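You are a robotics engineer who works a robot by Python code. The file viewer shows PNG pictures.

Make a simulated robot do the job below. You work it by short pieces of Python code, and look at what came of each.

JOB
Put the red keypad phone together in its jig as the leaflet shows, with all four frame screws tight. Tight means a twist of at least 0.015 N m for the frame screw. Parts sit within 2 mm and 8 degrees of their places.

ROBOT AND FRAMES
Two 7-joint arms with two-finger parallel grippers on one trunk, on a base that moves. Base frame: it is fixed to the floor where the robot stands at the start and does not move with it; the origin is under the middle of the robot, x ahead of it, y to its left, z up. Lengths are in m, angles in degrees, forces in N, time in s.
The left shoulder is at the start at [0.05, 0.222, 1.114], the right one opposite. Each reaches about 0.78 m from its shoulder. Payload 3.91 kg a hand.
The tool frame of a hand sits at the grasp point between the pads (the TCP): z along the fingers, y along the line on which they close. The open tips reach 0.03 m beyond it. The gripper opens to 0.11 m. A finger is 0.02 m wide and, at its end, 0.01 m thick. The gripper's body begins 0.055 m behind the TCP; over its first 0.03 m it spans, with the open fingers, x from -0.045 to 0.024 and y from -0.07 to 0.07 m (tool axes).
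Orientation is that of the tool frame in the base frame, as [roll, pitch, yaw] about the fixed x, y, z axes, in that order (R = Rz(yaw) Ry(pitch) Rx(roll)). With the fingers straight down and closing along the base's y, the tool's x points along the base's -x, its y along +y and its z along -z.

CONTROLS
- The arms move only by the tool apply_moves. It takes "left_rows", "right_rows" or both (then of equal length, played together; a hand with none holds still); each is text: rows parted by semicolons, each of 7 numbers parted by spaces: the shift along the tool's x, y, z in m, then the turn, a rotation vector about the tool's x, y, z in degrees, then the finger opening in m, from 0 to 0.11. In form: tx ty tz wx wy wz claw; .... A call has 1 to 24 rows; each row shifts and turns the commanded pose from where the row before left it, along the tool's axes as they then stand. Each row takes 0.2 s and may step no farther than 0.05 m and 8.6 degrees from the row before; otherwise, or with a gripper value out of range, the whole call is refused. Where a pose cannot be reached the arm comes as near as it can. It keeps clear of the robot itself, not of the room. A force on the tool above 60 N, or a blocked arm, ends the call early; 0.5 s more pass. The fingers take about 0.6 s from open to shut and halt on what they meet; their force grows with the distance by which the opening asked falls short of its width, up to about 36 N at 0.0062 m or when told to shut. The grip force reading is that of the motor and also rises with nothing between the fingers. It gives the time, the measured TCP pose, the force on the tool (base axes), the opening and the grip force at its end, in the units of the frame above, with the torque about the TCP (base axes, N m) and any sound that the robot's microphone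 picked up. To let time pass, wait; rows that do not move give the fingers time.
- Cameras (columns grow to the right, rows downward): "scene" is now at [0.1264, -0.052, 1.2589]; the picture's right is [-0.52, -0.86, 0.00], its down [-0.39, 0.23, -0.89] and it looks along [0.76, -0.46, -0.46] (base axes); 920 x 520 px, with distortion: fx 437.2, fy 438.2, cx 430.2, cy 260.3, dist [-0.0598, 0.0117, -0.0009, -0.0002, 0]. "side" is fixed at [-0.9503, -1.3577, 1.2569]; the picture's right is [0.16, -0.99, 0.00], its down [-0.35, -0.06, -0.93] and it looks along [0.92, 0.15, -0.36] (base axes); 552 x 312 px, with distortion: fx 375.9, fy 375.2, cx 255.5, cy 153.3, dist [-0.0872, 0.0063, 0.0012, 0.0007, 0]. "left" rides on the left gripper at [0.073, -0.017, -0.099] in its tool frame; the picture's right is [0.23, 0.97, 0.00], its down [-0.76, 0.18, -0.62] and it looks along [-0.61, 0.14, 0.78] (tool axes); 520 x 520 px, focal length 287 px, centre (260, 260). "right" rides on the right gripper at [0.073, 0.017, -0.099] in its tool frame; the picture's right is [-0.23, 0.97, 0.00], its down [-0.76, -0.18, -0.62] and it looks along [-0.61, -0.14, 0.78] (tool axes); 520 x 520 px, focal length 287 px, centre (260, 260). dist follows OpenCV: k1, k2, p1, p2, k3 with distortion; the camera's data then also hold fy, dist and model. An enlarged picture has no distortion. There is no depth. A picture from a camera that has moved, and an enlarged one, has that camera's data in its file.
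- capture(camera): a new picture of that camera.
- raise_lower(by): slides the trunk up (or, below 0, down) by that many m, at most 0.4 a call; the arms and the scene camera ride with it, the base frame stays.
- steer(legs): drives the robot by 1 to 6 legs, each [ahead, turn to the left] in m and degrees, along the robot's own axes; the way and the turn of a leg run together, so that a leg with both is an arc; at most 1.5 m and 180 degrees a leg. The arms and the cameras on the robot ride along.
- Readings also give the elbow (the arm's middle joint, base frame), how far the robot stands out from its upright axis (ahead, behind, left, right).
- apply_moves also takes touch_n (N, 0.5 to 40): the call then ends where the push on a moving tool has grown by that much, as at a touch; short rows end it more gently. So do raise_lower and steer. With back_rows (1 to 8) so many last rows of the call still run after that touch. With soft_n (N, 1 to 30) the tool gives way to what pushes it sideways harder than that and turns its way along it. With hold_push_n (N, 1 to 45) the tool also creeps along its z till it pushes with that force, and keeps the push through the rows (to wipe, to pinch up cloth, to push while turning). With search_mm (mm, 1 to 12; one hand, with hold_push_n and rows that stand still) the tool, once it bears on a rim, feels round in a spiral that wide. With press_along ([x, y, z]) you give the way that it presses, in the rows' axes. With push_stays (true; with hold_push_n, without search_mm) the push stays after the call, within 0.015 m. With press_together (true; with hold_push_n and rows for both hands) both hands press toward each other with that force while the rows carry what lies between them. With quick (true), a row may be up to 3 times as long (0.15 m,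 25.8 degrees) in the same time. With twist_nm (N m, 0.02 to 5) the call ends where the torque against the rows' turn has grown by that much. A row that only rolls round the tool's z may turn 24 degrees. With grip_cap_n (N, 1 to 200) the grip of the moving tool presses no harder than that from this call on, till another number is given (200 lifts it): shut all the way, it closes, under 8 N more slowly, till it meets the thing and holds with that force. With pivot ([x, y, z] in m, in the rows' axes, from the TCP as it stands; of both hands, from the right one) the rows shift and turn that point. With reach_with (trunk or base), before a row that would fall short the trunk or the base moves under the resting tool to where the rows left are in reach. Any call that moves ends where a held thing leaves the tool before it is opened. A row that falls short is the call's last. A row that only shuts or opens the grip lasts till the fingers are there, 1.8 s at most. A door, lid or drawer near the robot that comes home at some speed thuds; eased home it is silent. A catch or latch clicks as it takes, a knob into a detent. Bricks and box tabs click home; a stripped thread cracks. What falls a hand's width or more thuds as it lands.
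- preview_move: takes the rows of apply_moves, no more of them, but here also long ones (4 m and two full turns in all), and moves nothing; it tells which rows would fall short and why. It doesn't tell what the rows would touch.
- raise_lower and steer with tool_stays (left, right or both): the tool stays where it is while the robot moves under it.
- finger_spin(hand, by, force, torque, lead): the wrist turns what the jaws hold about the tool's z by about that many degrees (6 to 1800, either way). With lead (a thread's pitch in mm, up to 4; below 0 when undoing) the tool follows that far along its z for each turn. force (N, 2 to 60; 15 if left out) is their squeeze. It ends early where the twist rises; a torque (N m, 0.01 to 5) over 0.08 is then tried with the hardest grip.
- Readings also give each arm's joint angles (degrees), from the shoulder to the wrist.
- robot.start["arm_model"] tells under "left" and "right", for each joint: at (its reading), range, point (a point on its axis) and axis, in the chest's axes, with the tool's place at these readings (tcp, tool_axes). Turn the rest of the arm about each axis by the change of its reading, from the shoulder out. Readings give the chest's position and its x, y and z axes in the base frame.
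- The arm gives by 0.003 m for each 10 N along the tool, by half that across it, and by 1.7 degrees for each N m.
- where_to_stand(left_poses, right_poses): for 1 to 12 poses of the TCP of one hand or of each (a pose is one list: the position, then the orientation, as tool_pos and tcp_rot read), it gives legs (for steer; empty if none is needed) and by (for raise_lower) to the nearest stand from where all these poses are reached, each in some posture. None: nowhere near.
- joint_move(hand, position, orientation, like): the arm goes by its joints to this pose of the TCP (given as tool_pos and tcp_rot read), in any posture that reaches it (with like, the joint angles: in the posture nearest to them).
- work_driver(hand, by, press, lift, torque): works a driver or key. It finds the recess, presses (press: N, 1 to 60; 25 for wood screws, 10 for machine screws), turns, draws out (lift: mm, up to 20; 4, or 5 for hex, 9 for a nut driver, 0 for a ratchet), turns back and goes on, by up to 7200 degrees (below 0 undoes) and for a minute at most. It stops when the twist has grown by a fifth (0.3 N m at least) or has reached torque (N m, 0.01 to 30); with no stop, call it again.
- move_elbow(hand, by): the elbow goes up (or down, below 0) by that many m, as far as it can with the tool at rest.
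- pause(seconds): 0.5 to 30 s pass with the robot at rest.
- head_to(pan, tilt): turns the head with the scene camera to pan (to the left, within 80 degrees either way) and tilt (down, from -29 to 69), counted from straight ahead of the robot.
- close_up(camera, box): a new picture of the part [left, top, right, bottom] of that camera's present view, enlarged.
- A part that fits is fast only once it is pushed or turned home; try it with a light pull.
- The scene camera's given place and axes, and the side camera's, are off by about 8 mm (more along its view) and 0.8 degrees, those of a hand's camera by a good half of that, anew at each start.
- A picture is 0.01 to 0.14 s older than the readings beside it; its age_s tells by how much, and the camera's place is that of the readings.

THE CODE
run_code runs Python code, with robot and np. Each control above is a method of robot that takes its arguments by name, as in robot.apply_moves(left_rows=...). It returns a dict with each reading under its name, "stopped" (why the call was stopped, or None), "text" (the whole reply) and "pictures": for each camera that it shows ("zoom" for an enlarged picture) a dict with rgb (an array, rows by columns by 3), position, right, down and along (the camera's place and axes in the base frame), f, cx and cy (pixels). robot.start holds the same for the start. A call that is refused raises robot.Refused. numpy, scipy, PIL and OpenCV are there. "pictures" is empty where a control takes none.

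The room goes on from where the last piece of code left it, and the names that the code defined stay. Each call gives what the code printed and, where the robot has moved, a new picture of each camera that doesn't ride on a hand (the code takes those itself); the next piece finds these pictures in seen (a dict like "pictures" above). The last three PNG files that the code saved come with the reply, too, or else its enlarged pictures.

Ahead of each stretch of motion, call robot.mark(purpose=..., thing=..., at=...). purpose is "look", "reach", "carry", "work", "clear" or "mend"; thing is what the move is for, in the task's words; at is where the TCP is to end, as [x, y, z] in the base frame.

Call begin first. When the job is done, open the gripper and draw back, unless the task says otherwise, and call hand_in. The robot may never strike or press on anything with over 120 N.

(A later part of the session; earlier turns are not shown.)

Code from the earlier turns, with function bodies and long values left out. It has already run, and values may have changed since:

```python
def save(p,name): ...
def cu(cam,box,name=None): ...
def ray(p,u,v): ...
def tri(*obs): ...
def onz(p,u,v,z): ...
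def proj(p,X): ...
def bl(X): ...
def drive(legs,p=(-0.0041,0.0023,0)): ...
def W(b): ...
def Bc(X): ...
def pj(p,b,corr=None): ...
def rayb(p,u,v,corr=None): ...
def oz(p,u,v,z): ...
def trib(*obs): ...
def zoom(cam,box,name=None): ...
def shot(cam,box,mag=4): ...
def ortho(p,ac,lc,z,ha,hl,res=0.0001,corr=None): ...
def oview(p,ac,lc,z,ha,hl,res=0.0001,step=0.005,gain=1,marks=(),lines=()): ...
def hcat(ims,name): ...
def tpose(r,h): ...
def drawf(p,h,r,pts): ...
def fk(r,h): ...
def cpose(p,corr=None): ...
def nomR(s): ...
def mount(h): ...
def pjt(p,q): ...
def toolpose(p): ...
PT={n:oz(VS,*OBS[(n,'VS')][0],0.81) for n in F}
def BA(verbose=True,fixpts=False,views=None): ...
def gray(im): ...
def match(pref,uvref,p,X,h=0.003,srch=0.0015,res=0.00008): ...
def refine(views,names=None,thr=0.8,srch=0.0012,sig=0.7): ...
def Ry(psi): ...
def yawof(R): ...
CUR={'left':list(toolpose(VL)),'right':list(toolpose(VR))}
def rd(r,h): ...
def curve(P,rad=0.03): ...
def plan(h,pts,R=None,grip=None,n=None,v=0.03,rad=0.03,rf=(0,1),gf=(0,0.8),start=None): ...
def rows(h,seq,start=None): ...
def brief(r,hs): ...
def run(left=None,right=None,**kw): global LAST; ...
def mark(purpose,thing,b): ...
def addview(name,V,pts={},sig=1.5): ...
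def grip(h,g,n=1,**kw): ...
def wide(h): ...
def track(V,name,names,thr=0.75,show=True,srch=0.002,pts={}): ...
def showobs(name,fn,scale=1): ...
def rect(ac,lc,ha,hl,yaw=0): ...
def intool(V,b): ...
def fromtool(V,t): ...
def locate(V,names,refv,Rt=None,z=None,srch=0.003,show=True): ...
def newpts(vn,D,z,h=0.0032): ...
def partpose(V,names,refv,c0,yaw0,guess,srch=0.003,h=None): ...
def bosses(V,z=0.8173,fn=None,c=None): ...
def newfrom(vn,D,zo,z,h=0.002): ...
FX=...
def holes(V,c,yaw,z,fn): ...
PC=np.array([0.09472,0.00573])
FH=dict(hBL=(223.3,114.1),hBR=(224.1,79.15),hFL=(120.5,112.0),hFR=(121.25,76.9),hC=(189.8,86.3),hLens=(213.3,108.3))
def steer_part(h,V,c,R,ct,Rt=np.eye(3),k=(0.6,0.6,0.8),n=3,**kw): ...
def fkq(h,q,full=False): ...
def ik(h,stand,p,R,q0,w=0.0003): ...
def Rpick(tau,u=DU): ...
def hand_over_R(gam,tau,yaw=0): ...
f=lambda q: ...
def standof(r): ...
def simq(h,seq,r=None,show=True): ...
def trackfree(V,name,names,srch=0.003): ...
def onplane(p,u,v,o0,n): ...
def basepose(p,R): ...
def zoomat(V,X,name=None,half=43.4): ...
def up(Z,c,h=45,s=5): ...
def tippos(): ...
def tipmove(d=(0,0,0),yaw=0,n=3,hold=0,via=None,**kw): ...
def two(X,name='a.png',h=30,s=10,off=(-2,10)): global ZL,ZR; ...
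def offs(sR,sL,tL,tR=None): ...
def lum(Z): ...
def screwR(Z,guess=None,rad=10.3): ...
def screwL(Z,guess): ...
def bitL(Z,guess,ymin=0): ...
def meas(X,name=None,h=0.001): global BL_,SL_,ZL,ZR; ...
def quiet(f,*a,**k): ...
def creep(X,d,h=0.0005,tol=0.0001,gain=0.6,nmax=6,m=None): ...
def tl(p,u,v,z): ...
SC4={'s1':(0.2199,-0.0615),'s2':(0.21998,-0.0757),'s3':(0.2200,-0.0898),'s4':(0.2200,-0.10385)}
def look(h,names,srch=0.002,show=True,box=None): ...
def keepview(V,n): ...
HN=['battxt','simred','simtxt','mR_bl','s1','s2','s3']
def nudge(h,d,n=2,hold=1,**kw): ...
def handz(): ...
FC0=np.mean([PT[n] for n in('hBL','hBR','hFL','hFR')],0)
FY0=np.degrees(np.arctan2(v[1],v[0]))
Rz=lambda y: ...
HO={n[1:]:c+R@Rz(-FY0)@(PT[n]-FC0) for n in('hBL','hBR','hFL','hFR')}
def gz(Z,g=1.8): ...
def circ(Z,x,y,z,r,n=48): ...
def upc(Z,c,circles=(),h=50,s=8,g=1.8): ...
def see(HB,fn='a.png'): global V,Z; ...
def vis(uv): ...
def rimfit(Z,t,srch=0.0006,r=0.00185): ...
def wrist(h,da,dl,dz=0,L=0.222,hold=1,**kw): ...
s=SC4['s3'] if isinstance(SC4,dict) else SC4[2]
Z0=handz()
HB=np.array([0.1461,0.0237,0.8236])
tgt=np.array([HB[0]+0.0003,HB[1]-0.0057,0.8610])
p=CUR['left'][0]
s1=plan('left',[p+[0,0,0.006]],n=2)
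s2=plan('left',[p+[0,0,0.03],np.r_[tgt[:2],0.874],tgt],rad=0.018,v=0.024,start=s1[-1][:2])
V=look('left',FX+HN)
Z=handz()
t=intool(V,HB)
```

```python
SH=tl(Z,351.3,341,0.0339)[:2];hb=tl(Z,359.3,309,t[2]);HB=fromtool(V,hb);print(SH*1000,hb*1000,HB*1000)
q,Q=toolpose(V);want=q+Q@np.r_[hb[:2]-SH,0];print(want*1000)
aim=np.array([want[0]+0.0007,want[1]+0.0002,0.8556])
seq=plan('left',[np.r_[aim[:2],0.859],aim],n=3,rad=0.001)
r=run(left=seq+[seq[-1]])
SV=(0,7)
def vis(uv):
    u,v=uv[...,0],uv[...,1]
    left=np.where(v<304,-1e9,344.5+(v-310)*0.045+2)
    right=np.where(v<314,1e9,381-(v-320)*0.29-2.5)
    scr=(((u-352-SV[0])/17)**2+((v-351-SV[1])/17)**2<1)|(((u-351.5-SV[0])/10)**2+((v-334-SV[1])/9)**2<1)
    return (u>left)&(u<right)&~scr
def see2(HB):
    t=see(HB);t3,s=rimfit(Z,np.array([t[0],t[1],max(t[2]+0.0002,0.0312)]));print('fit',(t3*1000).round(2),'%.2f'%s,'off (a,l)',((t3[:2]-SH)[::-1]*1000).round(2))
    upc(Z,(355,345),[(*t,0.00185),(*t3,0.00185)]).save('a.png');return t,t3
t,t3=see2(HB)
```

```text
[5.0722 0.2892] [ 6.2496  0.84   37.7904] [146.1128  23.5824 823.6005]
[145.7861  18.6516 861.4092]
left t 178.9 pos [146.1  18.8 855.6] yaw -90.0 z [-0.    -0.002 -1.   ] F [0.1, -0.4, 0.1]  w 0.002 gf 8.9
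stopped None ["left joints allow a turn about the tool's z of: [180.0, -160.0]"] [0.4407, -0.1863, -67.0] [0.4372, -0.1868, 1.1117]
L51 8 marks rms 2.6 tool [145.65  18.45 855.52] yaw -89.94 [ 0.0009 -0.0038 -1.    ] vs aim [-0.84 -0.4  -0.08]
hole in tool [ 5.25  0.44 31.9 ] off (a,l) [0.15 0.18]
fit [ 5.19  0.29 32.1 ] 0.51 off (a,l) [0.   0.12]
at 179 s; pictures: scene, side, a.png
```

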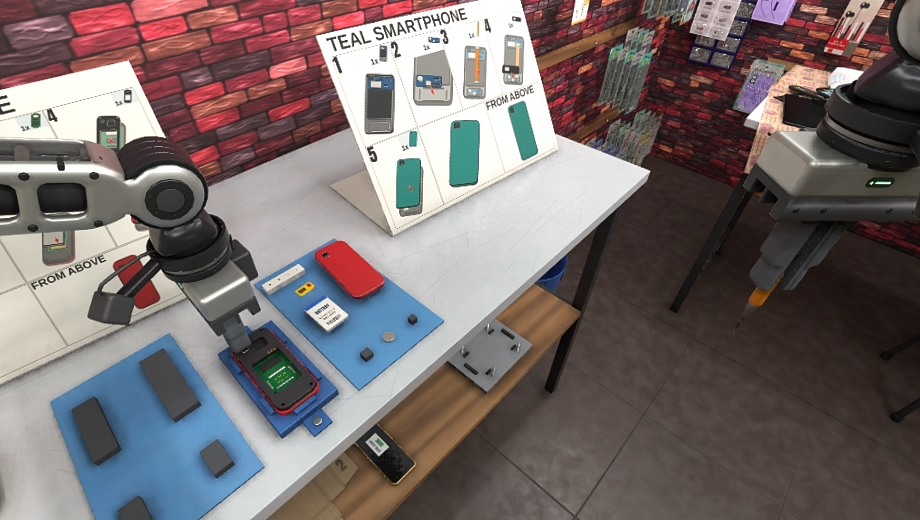

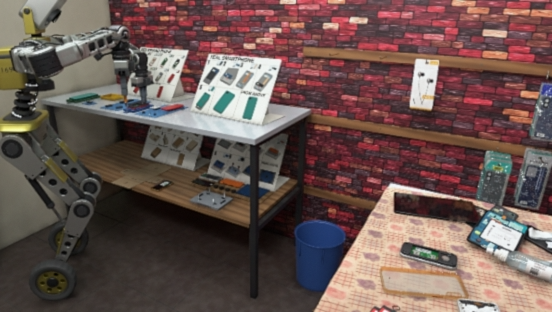

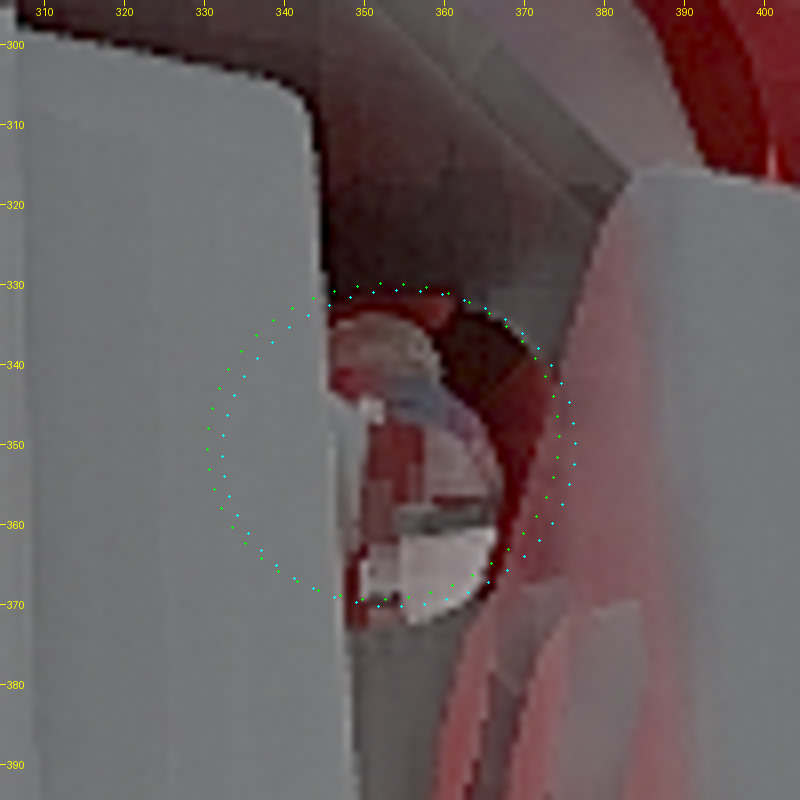

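```python
mark('clear','frame screw',CUR['left'][0])
r=grip('left',0.008,n=1)
V=look('left',FX+HN);Z=handz();Z['e']=V['e'];t=intool(V,HB)
upc(Z,(355,340),[(*t,0.00185)],g=2.2).save('a.png')
```

```text
left t 179.5 pos [146.1  18.7 855.6] yaw -90.0 z [-0.    -0.002 -1.   ] F [0.1, 0.2, 0.3] [0.21, -0.39, -0.04] w 0.0077 gf 0.1
stopped None ["left joints allow a turn about the tool's z of: [180.0, -160.0]"] [0.4407, -0.1863, -67.0] [0.4372, -0.1868, 1.1117]
L52 6 marks rms 2.5 tool [145.56  18.38 855.62] yaw -89.96 [ 0.0017 -0.0042 -1.    ] vs aim [-0.93 -0.47  0.02]
at 180 s; pictures: scene, side, a.png
```

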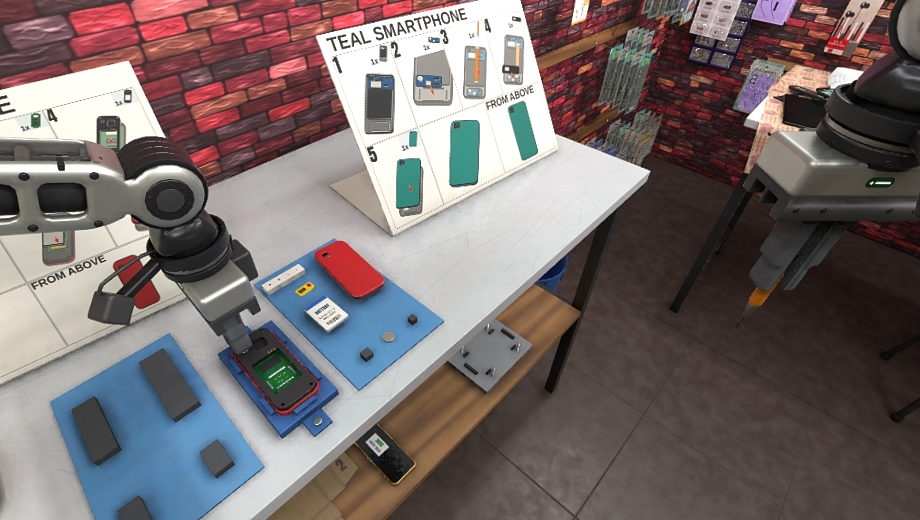

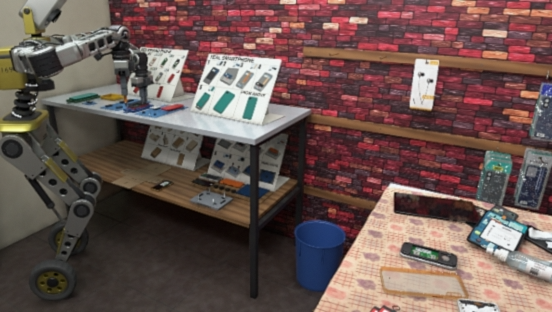

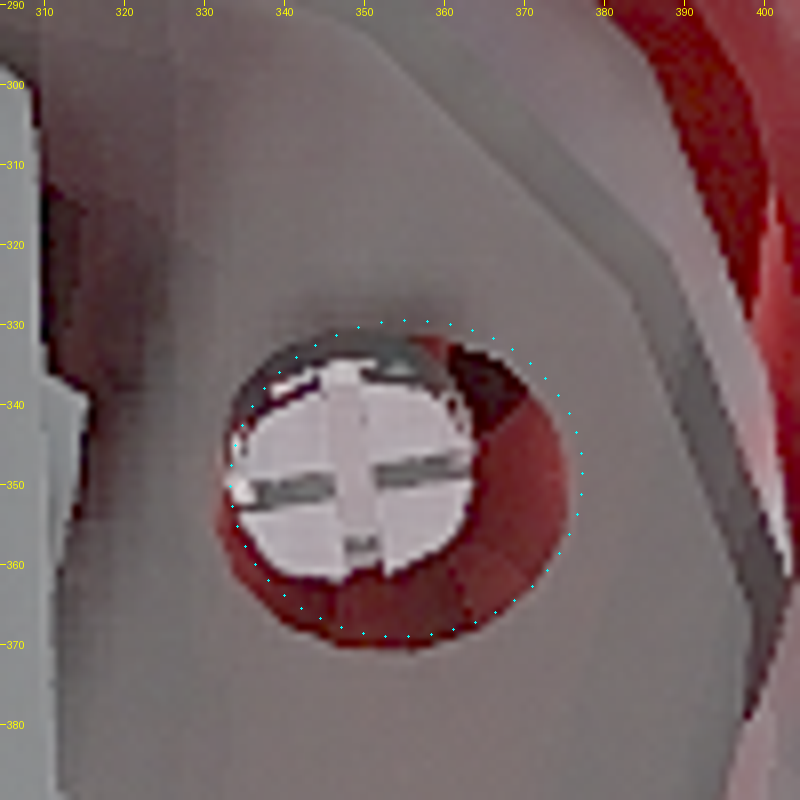

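```python
s=SC4['s2']
tgt=np.array([s[0]+0.0006,s[1]-0.0056,0.8425])
mark('reach','frame screw',tgt)
p=CUR['left'][0]
seq=plan('left',[p+[0,0,0.014],np.r_[tgt[:2],0.868],tgt],R=Ry(-90),rad=0.015,v=0.022)
r=run(left=seq+[seq[-1]])
V=look('left',FX+HN);Z=handz();Z['e']=V['e'];t=intool(V,np.r_[s[:2],0.81085]);print(t*1000)
upc(Z,(355,340),[(*t,0.0013)],g=1.2).save('a.png')
```

```text
left t 181.9 pos [221.9 -79.4 842.9] yaw -90.0 z [-0.    -0.002 -1.   ] F [-0.8, -0.2, 0.4]  w 0.0077 gf 0.0
stopped None ["left joints allow a turn about the tool's z of: [160.0, -190.0]"] [0.4407, -0.1863, -67.0] [0.4386, -0.1854, 1.1175]
L53 7 marks rms 3.3 tool [220.06 -80.71 843.15] yaw -89.80 [ 0.0014  0.0001 -1.    ] vs aim [-0.52  0.59  0.65]
[ 5.006  -0.1061 32.2973]
at 182 s; pictures: scene, side, a.png
```

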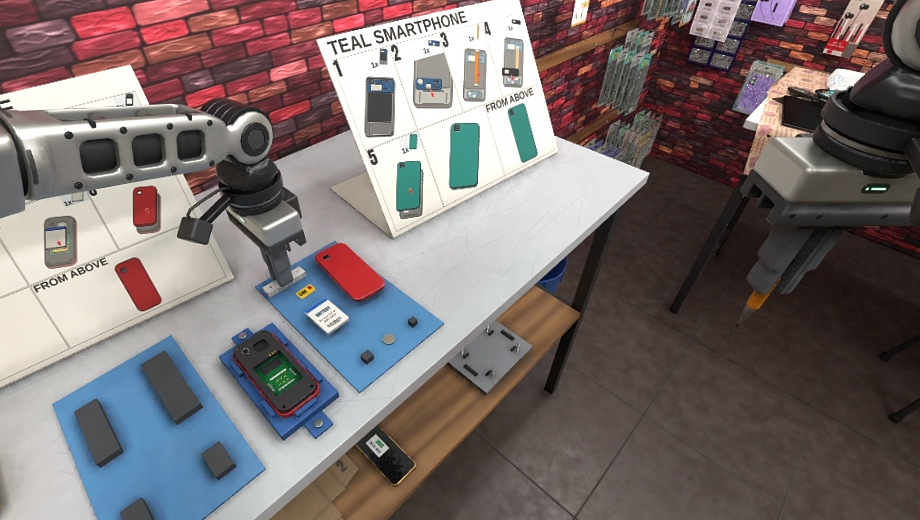

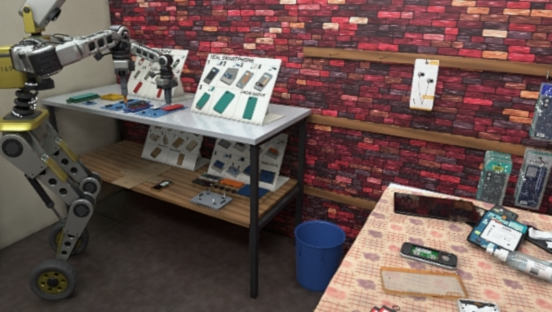

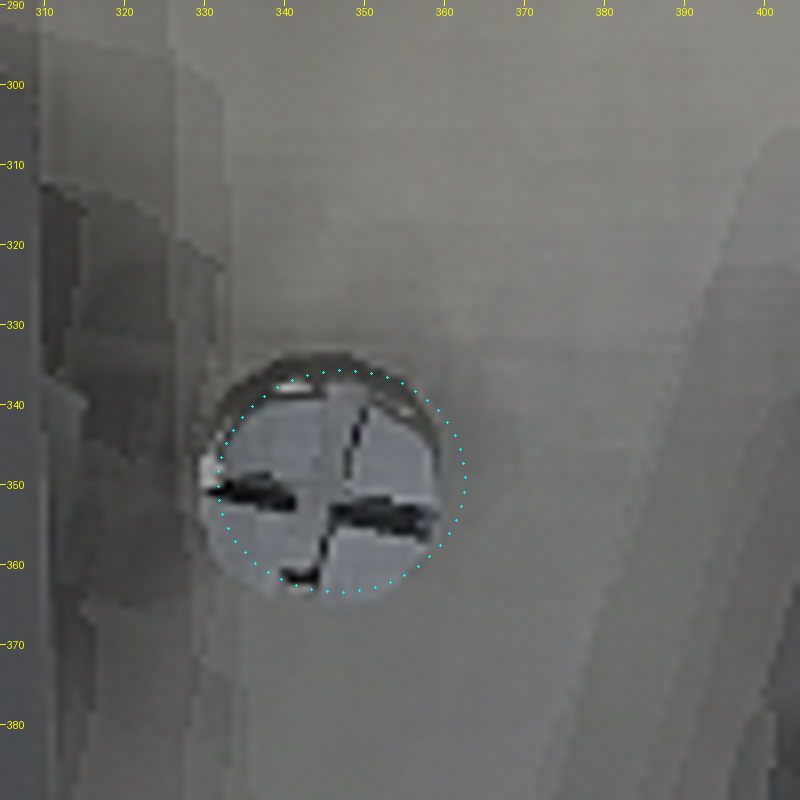

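```python
r=nudge('left',(-0.00025,-0.0002,-0.0021),n=2,hold=2)
V=look('left',FX);Z=handz();Z['e']=V['e'];t=intool(V,np.r_[s[:2],0.81085]);print(t*1000)
upc(Z,(355,345),[(0.0055,0.0001,0.03027,0.0013)],g=1.2).save('a.png')
```

```text
left t 182.8 pos [219.2 -81.2 841.7] yaw -90.0 z [ 0.002 -0.002 -1.   ] F [-0.6, -0.5, 0.5] [-0.02, 0.43, 0.41] w 0.0077 gf 0.1
stopped None ["left joints allow a turn about the tool's z of: [160.0, -190.0]"] [0.4407, -0.1863, -67.0] [0.4385, -0.1853, 1.1175]
L54 5 marks rms 3.1 tool [219.54 -81.34 841.42] yaw -89.82 [ 0.0017  0.0009 -1.    ] vs aim [-0.79  0.16  1.02]
[ 5.6066  0.4074 30.5763]
at 183 s; pictures: scene, side, a.png
```

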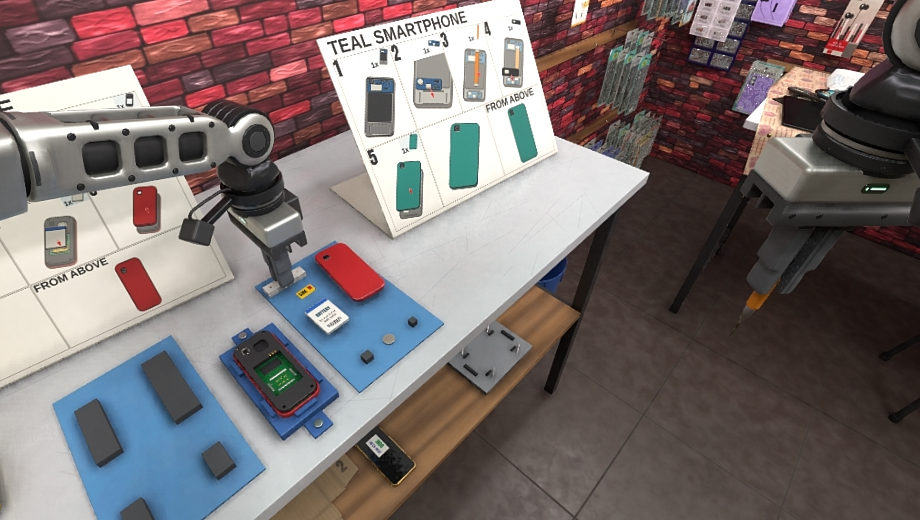

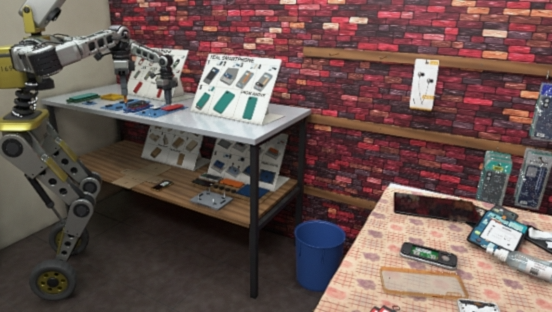

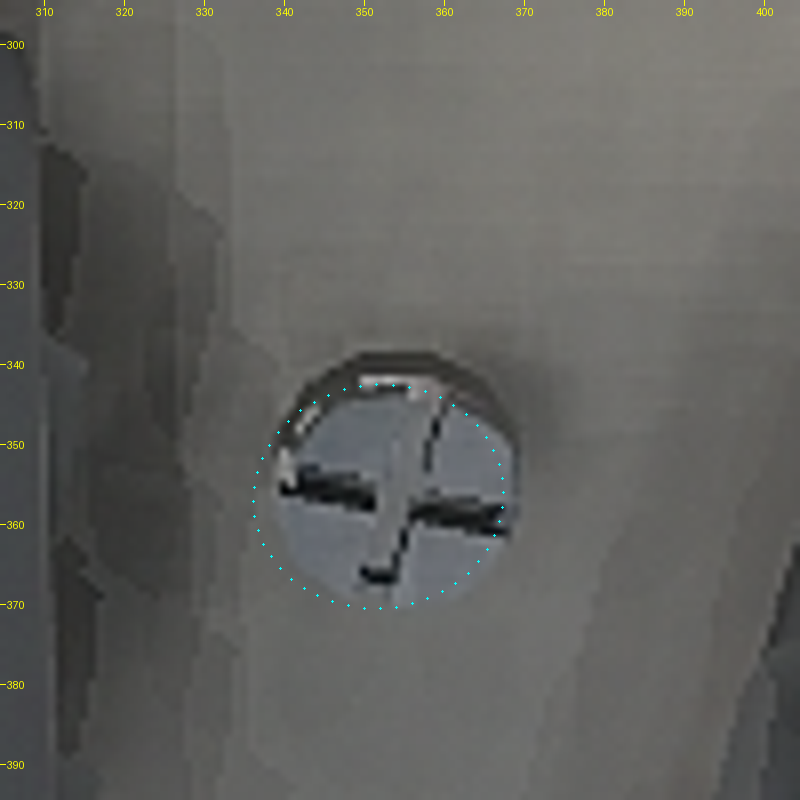

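```python
r=grip('left',0.0008,n=2,grip_cap_n=7)
Z0=handz()
hcat([upc(Z0,(355,345),g=1.5,h=35)],'a.png')
HB=np.array([0.0431,-0.0108,0.8238])
tgt=np.array([HB[0]+0.0005,HB[1]-0.0055,0.8610])
p=CUR['left'][0]
s1=plan('left',[p+[0,0,0.006]],n=2)
s2=plan('left',[p+[0,0,0.03],np.r_[tgt[:2],0.874],tgt],rad=0.018,v=0.026,start=s1[-1][:2])
o=simq('left',s1+s2)
```

```text
left t 183.6 pos [219.2 -81.5 841.7] yaw -90.0 z [ 0.002 -0.002 -1.   ] F [0.3, -1.0, 2.6] [0.03, -0.39, 1.46] w 0.0017 gf 9.3
stopped None ["left joints allow a turn about the tool's z of: [160.0, -190.0]"] [0.4407, -0.1863, -67.0] [0.4384, -0.1853, 1.1175]
0.0 [  92.   27. -113.   62.  102.  -72.  -12.] elbow [0.142 0.183 1.119] wrist [ 0.22  -0.082  1.033]
0.0 [  94.   28. -112.   63.  103.  -73.  -12.] elbow [0.143 0.186 1.128] wrist [ 0.22  -0.081  1.05 ]
0.0 [  97.   32. -113.   76.  101.  -73.   -3.] elbow [0.15  0.206 1.142] wrist [ 0.186 -0.069  1.061]
0.0 [ 100.   35. -114.   90.   98.  -71.    8.] elbow [0.153 0.223 1.152] wrist [ 0.137 -0.051  1.062]
0.0 [ 101.   37. -115.  102.   95.  -70.   18.] elbow [0.154 0.232 1.159] wrist [ 0.087 -0.032  1.063]
0.0 [ 102.   36. -116.  111.   93.  -70.   27.] elbow [0.154 0.231 1.162] wrist [ 0.048 -0.018  1.062]
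0.0 [ 101.   36. -116.  111.   91.  -68.   29.] elbow [0.154 0.229 1.157] wrist [ 0.044 -0.016  1.051]
at 184 s; pictures: scene, side, a.png
```

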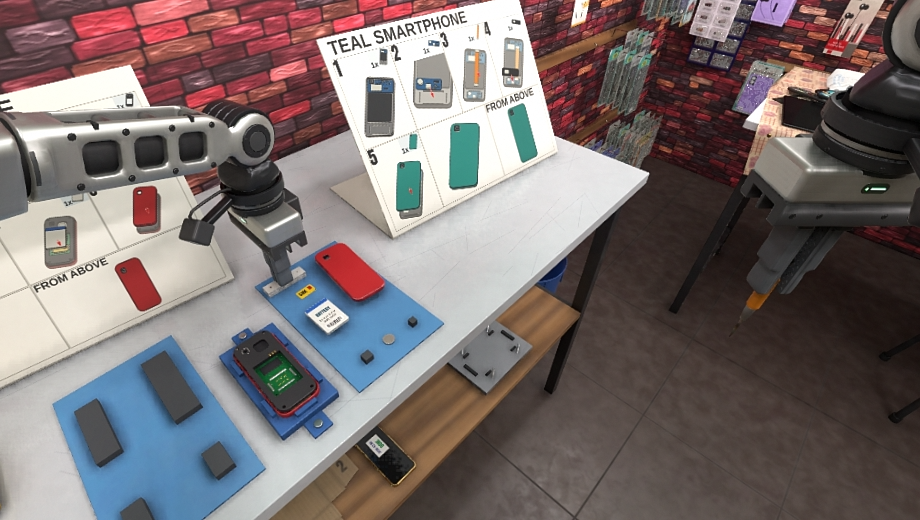

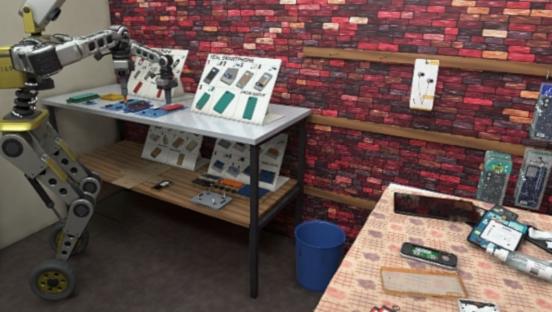

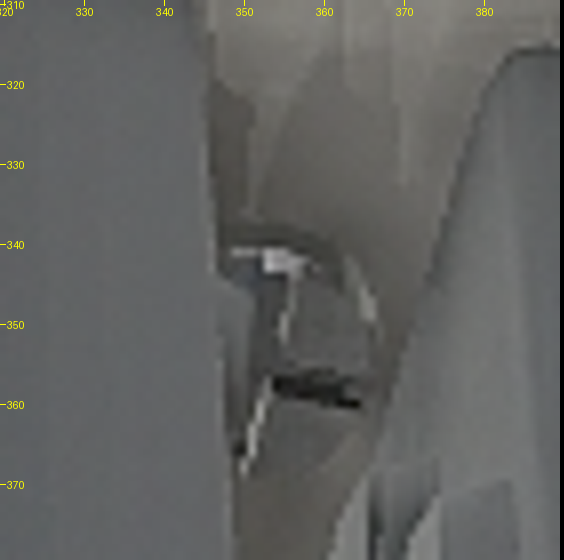

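```python
mark('carry','frame screw',np.r_[tgt[:2],0.855])
r=run(left=s1+s2+[s2[-1]])
V=look('left',FX);Z=handz();Z['e']=V['e'];t=intool(V,HB);print(t*1000)
c,Rp=partpose(V,list(FH),'L22',FC0,FY0,(np.r_[PC,0.8238],-0.3))
upc(Z,(355,330),[(*t,0.00185),(0.0055,0.0001,0.0339,0.0007),(0.0055,0.0001,0.03027,0.0013)]).save('a.png')
```

```text
left t 186.4 pos [ 44.2 -14.8 861.8] yaw -89.9 z [ 0.002 -0.002 -1.   ] F [-0.7, 0.1, -0.8]  w 0.002 gf 9.2
stopped None ["left joints allow a turn about the tool's z of: [200.0, -140.0]"] [0.4407, -0.1863, -67.0] [0.4386, -0.1875, 1.1114]
L55 8 marks rms 1.4 tool [ 42.28 -16.32 861.53] yaw -89.81 [ 0.0014 -0.0016 -1.    ] vs aim [-1.32 -0.02  0.53]
[ 5.5741  0.7881 37.72  ]
4 marks; centre [ 94.09   6.46 823.9 ] rot about a,l,z [ 0.42 -0.25 -0.14] rms 0.11
at 186 s; pictures: scene, side, a.png
```

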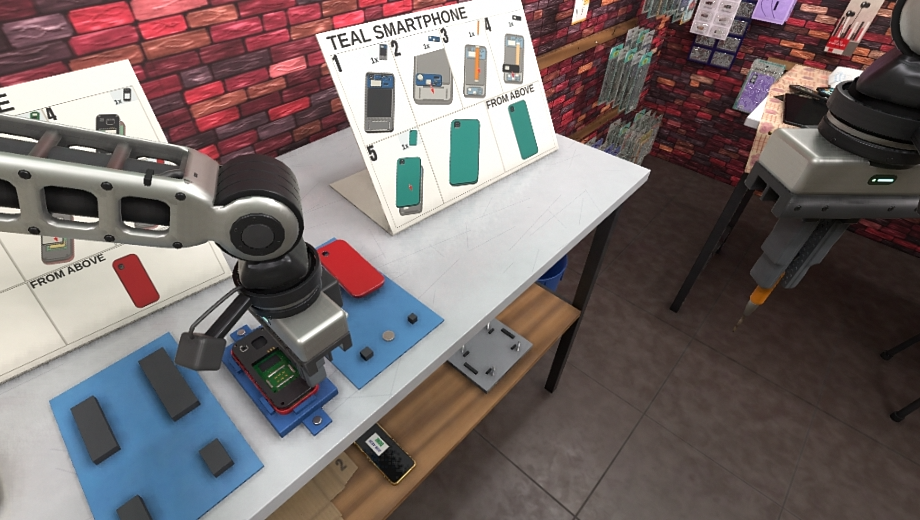

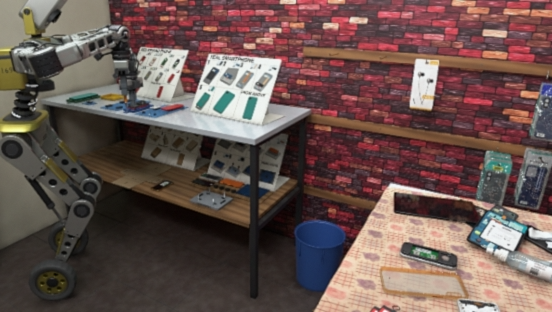

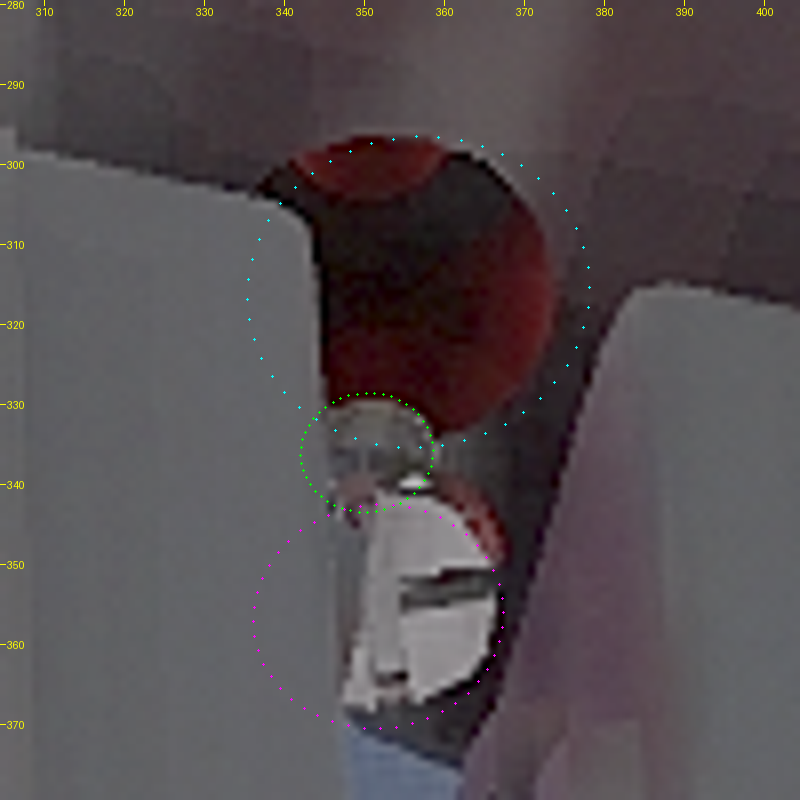

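```python
SH=np.array([0.00552,0.00005]);SV=(0,2.5)
hb=tl(Z,352.3,315.3,t[2]);HB=fromtool(V,hb);print(hb*1000,HB*1000)
p=CUR['left'][0];aim=np.array([p[0]+0.00012,p[1]-0.00005,0.8550])
seq=plan('left',[aim],n=3)
r=run(left=seq+[seq[-1]])
t,t3=see2(HB)
```

```text
[ 5.5706  0.3861 37.72  ] [ 42.6981 -10.8049 823.7995]
left t 187.3 pos [ 44.3 -17.1 855.7] yaw -90.0 z [ 0.002 -0.002 -1.   ] F [-0.5, -0.9, 0.4]  w 0.002 gf 9.5
stopped None ["left joints allow a turn about the tool's z of: [200.0, -140.0]"] [0.4407, -0.1863, -67.0] [0.4385, -0.1875, 1.1114]
L56 8 marks rms 1.3 tool [ 43.54 -17.08 856.07] yaw -89.86 [ 0.0004 -0.0028 -1.    ] vs aim [-0.18 -0.73  1.07]
hole in tool [ 6.37 -0.84 32.26] off (a,l) [-0.89  0.85]
fit [ 6.19 -0.66 32.46] 0.52 off (a,l) [-0.71  0.67]
at 187 s; pictures: scene, side, a.png
```

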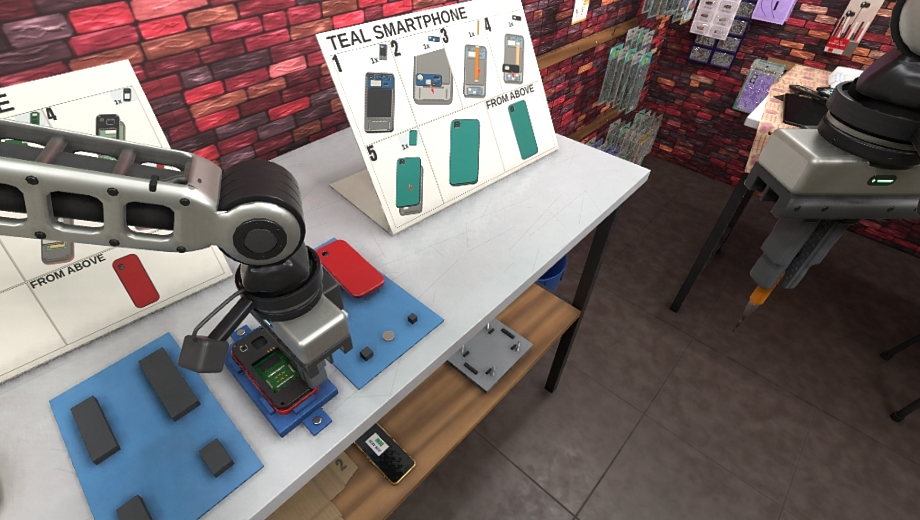

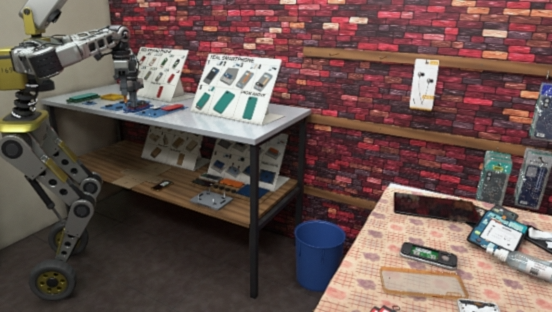

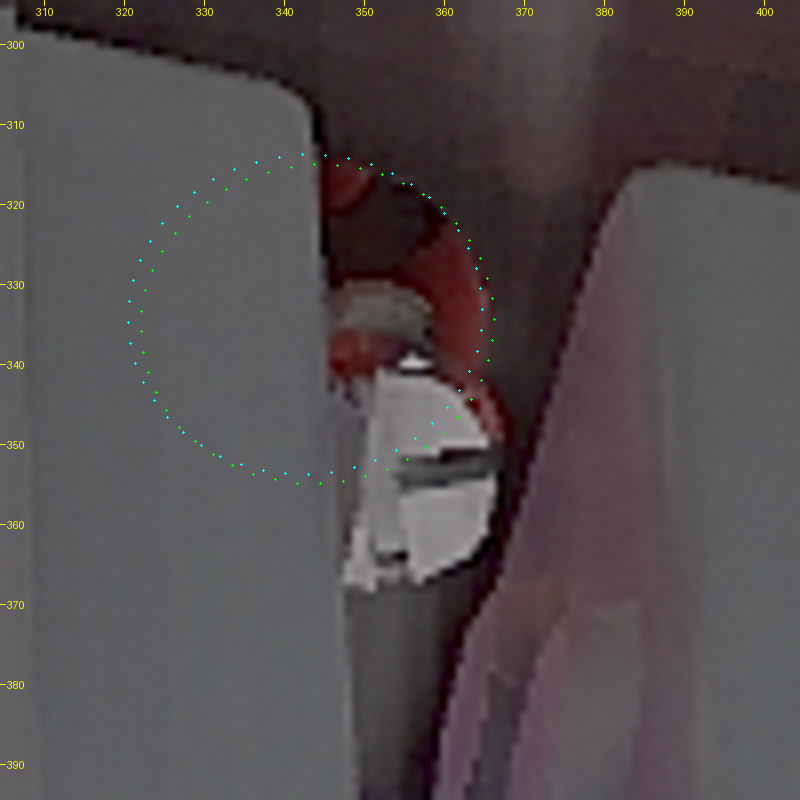

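```python
r=nudge('left',(-0.00035,0.00035,-0.0004),n=1,hold=1)
t,t3=see2(HB)
```

```text
left t 187.8 pos [ 44.  -17.  854.7] yaw -90.0 z [ 0.002 -0.002 -1.   ] F [-0.5, 0.1, -0.7]  w 0.002 gf 9.0
stopped None ["left joints allow a turn about the tool's z of: [200.0, -140.0]"] [0.4407, -0.1863, -67.0] [0.4386, -0.1875, 1.1114]
L57 8 marks rms 1.4 tool [ 42.89 -16.62 855.03] yaw -89.86 [ 0.0005 -0.0022 -1.    ] vs aim [-0.48 -0.62  0.43]
hole in tool [ 5.89 -0.19 31.22] off (a,l) [-0.24  0.37]
fit [ 5.8  -0.25 31.42] 0.60 off (a,l) [-0.3   0.28]
at 188 s; pictures: scene, side, a.png
```

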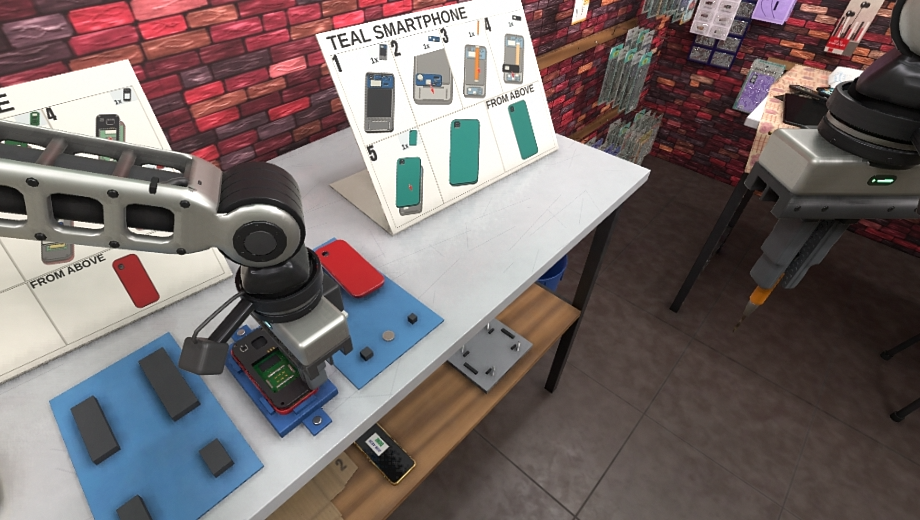

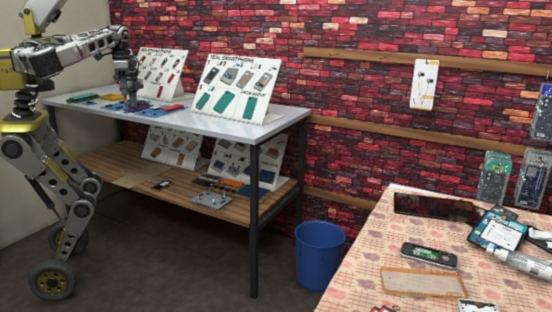

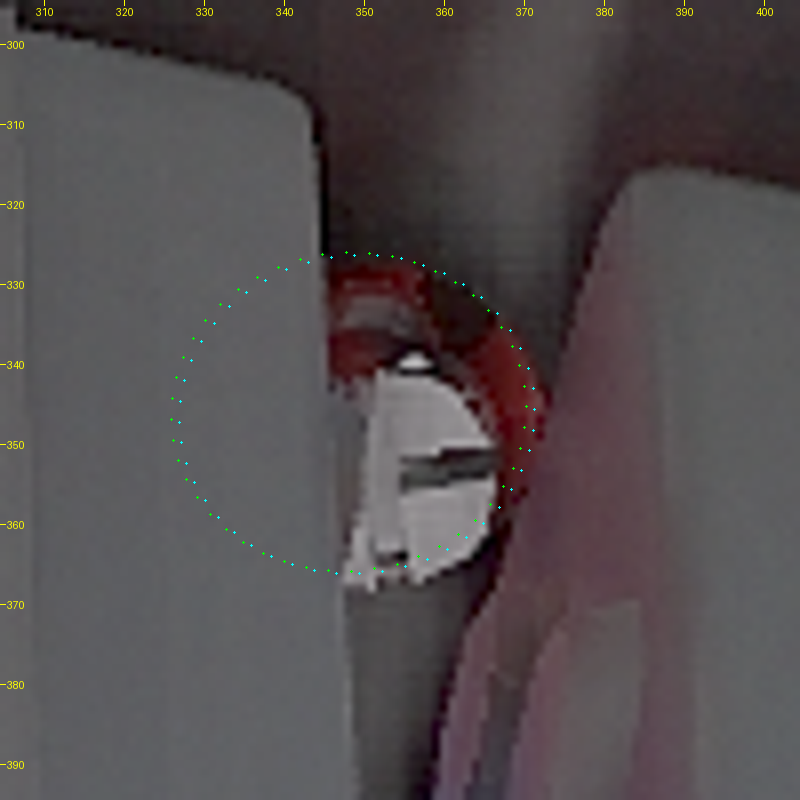

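```python
r=nudge('left',(0.0,0.0003,-0.0002),n=1,hold=1)
t,t3=see2(HB)
```

```text
left t 188.3 pos [ 43.9 -16.9 854.7] yaw -90.0 z [-0.    -0.002 -1.   ] F [-0.2, 0.3, 0.0]  w 0.002 gf 9.4
stopped None ["left joints allow a turn about the tool's z of: [200.0, -140.0]"] [0.4407, -0.1863, -67.0] [0.4386, -0.1875, 1.1114]
L58 8 marks rms 1.5 tool [ 42.8  -16.55 855.06] yaw -89.83 [ 0.0002 -0.0019 -1.    ] vs aim [-0.57 -0.85  0.66]
hole in tool [ 5.8  -0.09 31.25] off (a,l) [-0.14  0.28]
fit [ 5.74 -0.24 31.45] 0.58 off (a,l) [-0.29  0.22]
at 188 s; pictures: scene, side, a.png
```

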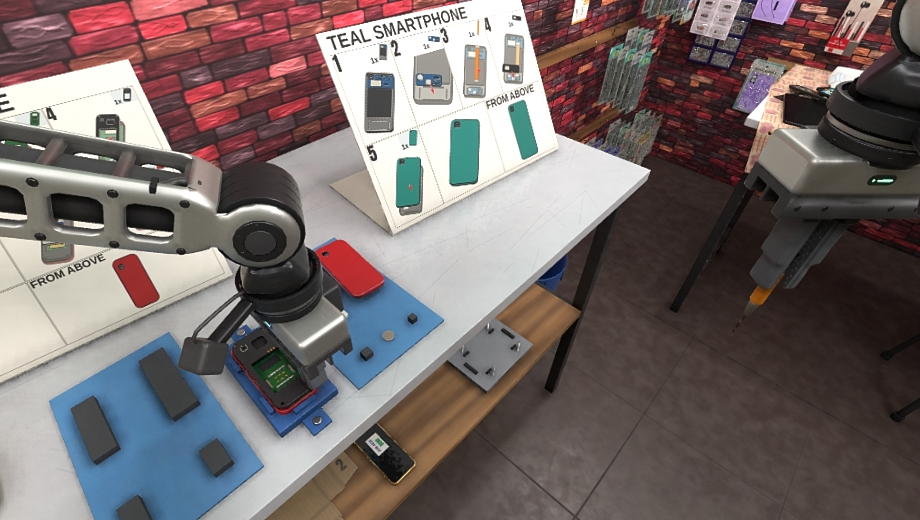

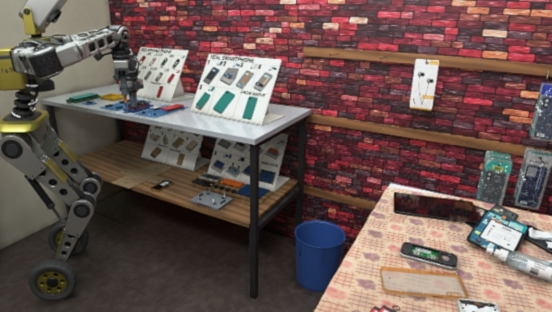

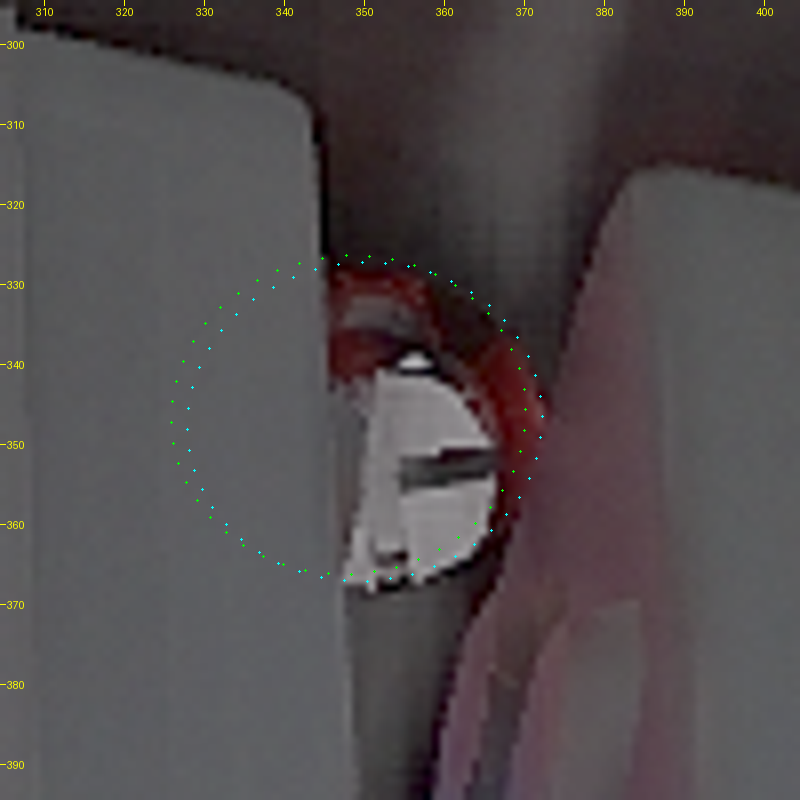

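```python
mark('clear','frame screw',CUR['left'][0])
r=grip('left',0.008,n=1)
V=look('left',FX);Z=handz();Z['e']=V['e'];t=intool(V,HB)
upc(Z,(355,340),[(*t,0.00185)],g=2.2).save('a.png')
Z2=zoomat(V,HO['BL']);oview(Z2,*HO['BL'][:2],0.8238,0.004,0.004,0.00002,step=0.001,gain=2.2).save('b.png')
```

```text
left t 188.9 pos [ 44.7 -15.1 855.5] yaw -90.0 z [-0.    -0.002 -1.   ] F [-0.8, -1.0, 0.0] [-0.18, -0.1, 0.11] w 0.0077 gf 0.1
stopped None ["left joints allow a turn about the tool's z of: [200.0, -140.0]"] [0.4407, -0.1863, -67.0] [0.4385, -0.1875, 1.1114]
L59 7 marks rms 1.5 tool [ 43.66 -15.8  855.11] yaw -89.83 [-0.0004 -0.0018 -1.    ] vs aim [ 0.29 -0.1   0.71]
at 189 s; pictures: scene, side, a.png, b.png
```

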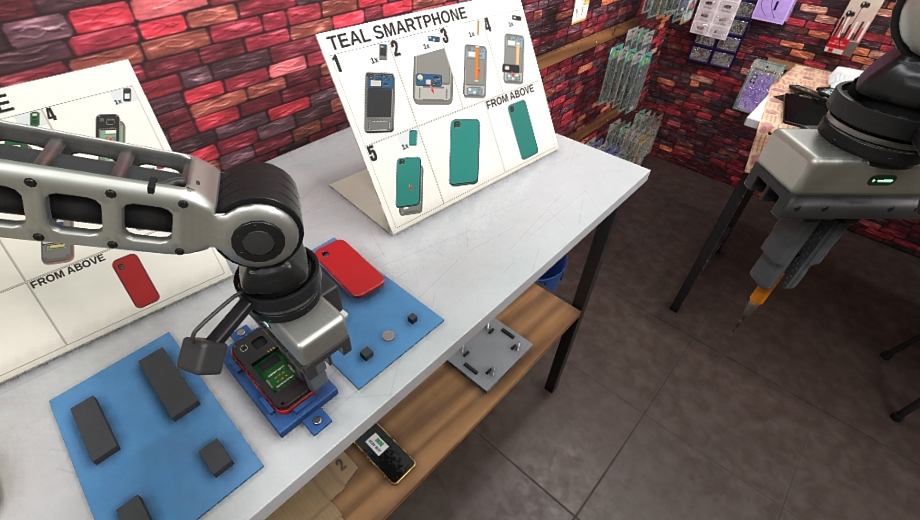

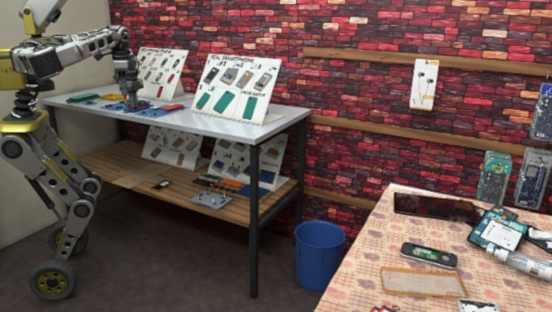

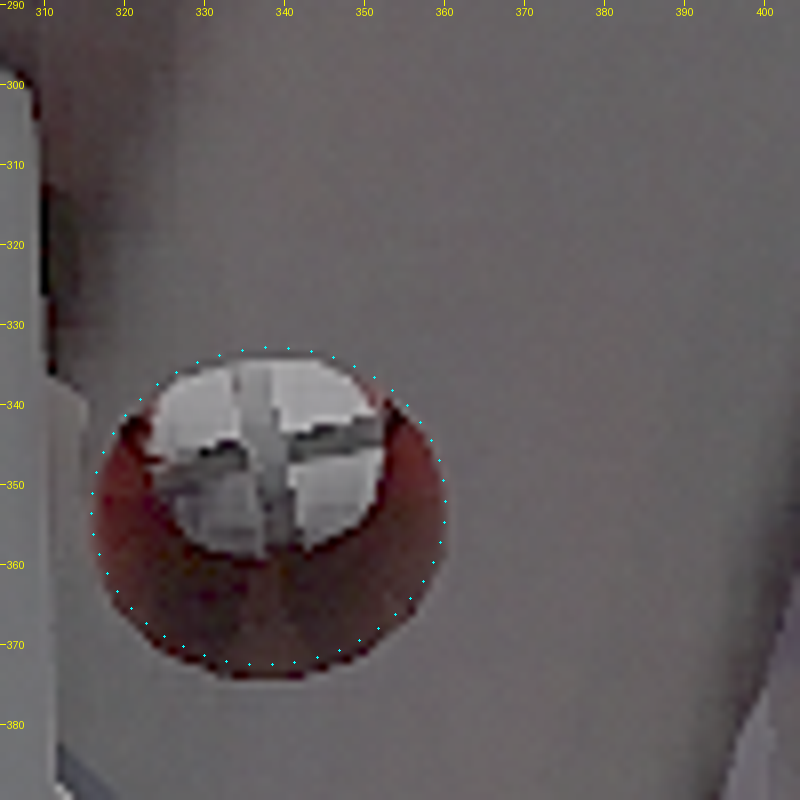

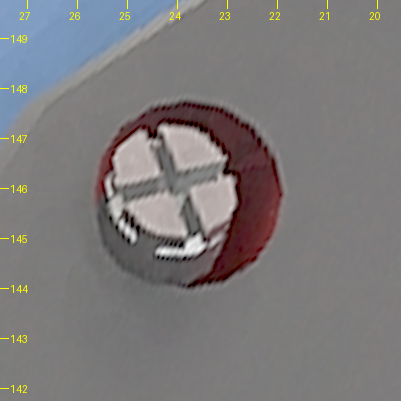

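```python
Z3=zoomat(V,HO['BR'])
hcat([oview(z_,*HO[k][:2],0.8238,0.0035,0.0035,0.0000125,step=0.001,gain=2.2) for z_,k in((Z2,'BL'),(Z3,'BR'))],'a.png')
print(Bc(cpose(V)[0]))
S=zoom('scene',[215,325,290,367],'b.png')
```

```text
[0.0226 0.0551 0.9522]
at 189 s; pictures: a.png, b.png
```

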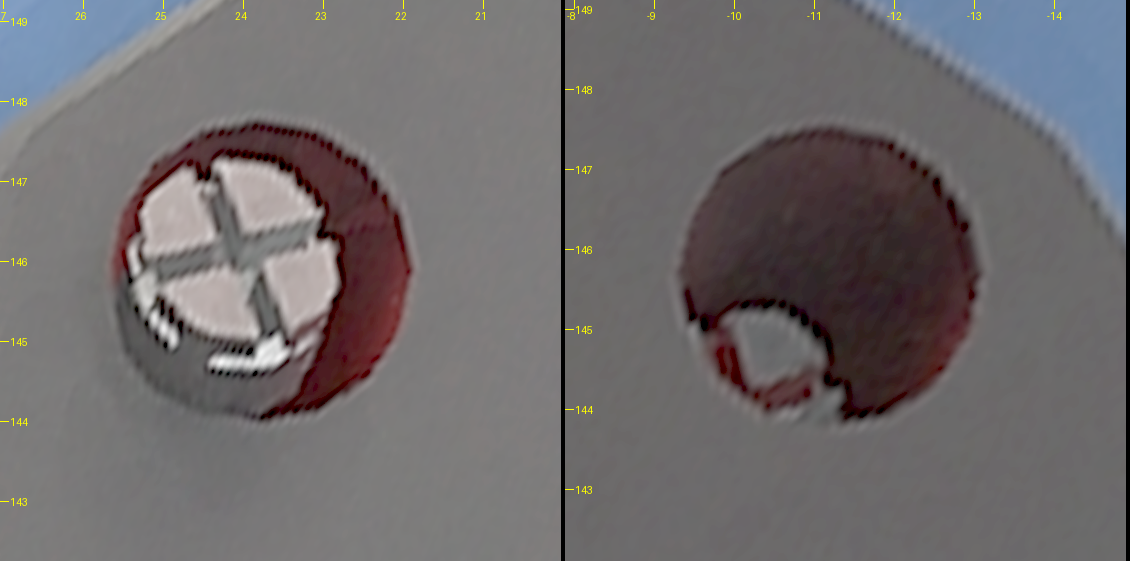

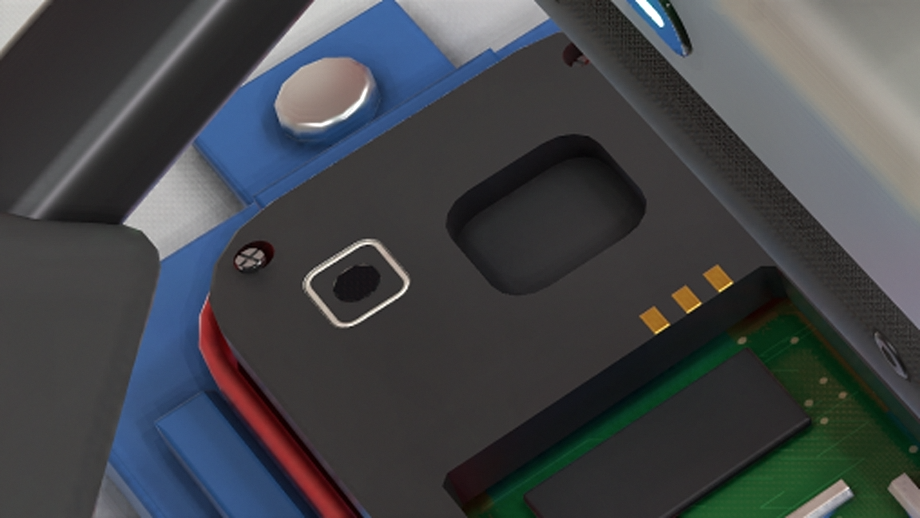

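```python
tgt=np.array([0.1457,0.0191,0.8568])
mark('mend','frame screw',tgt)
p=CUR['left'][0]
seq=plan('left',[p+[0,0,0.012],np.r_[tgt[:2],0.868],tgt],R=Ry(-90),rad=0.011,v=0.02)
r=run(left=seq+[seq[-1]])
V=look('left',FX);Z=handz();Z['e']=V['e'];HB=np.array([0.14585,0.02375,0.8238]);t=intool(V,HB);print(t*1000)
c,Rp=partpose(V,list(FH),'L22',FC0,FY0,(np.r_[PC,0.8238],-0.3))
upc(Z,(355,340),[(*t,0.00185)],g=2.2).save('a.png')
oview(V,0.12,0.05,0.806,0.11,0.07,0.0002,step=0.01,gain=1.5,marks=[PT[n][:2] for n in V['obs']]).save('b.png')
print({n:(V['obs'][n][0]-pj(V,PT[n])).round(1) for n in V['obs']})
```

```text
left t 191.0 pos [146.6  20.5 857.3] yaw -90.0 z [-0.    -0.002 -1.   ] F [0.1, -0.8, -0.2]  w 0.0077 gf 0.1
stopped None ["left joints allow a turn about the tool's z of: [180.0, -170.0]"] [0.4406, -0.1863, -67.0] [0.4389, -0.1864, 1.1116]
L60 5 marks rms 2.6 tool [145.69  19.19 856.81] yaw -89.91 [-0.0003 -0.001  -1.    ] vs aim [-0.01  0.09  0.01]
[ 4.59    0.1757 33.0062]
1 marks; centre [ 93.87   5.83 823.8 ] rot about a,l,z [ 0.   0.  -0.3] rms 0.0
{'mR_fl': array([0.8, 2. ]), 'jBL': array([-0.4, -0.4]), 'tBL': array([-2.4, -2.5]), 'mL_br': array([3.1, 2.1]), 'mR_bl': array([-0.7, -1.7])}
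at 191 s; pictures: scene, side, a.png, b.png
```

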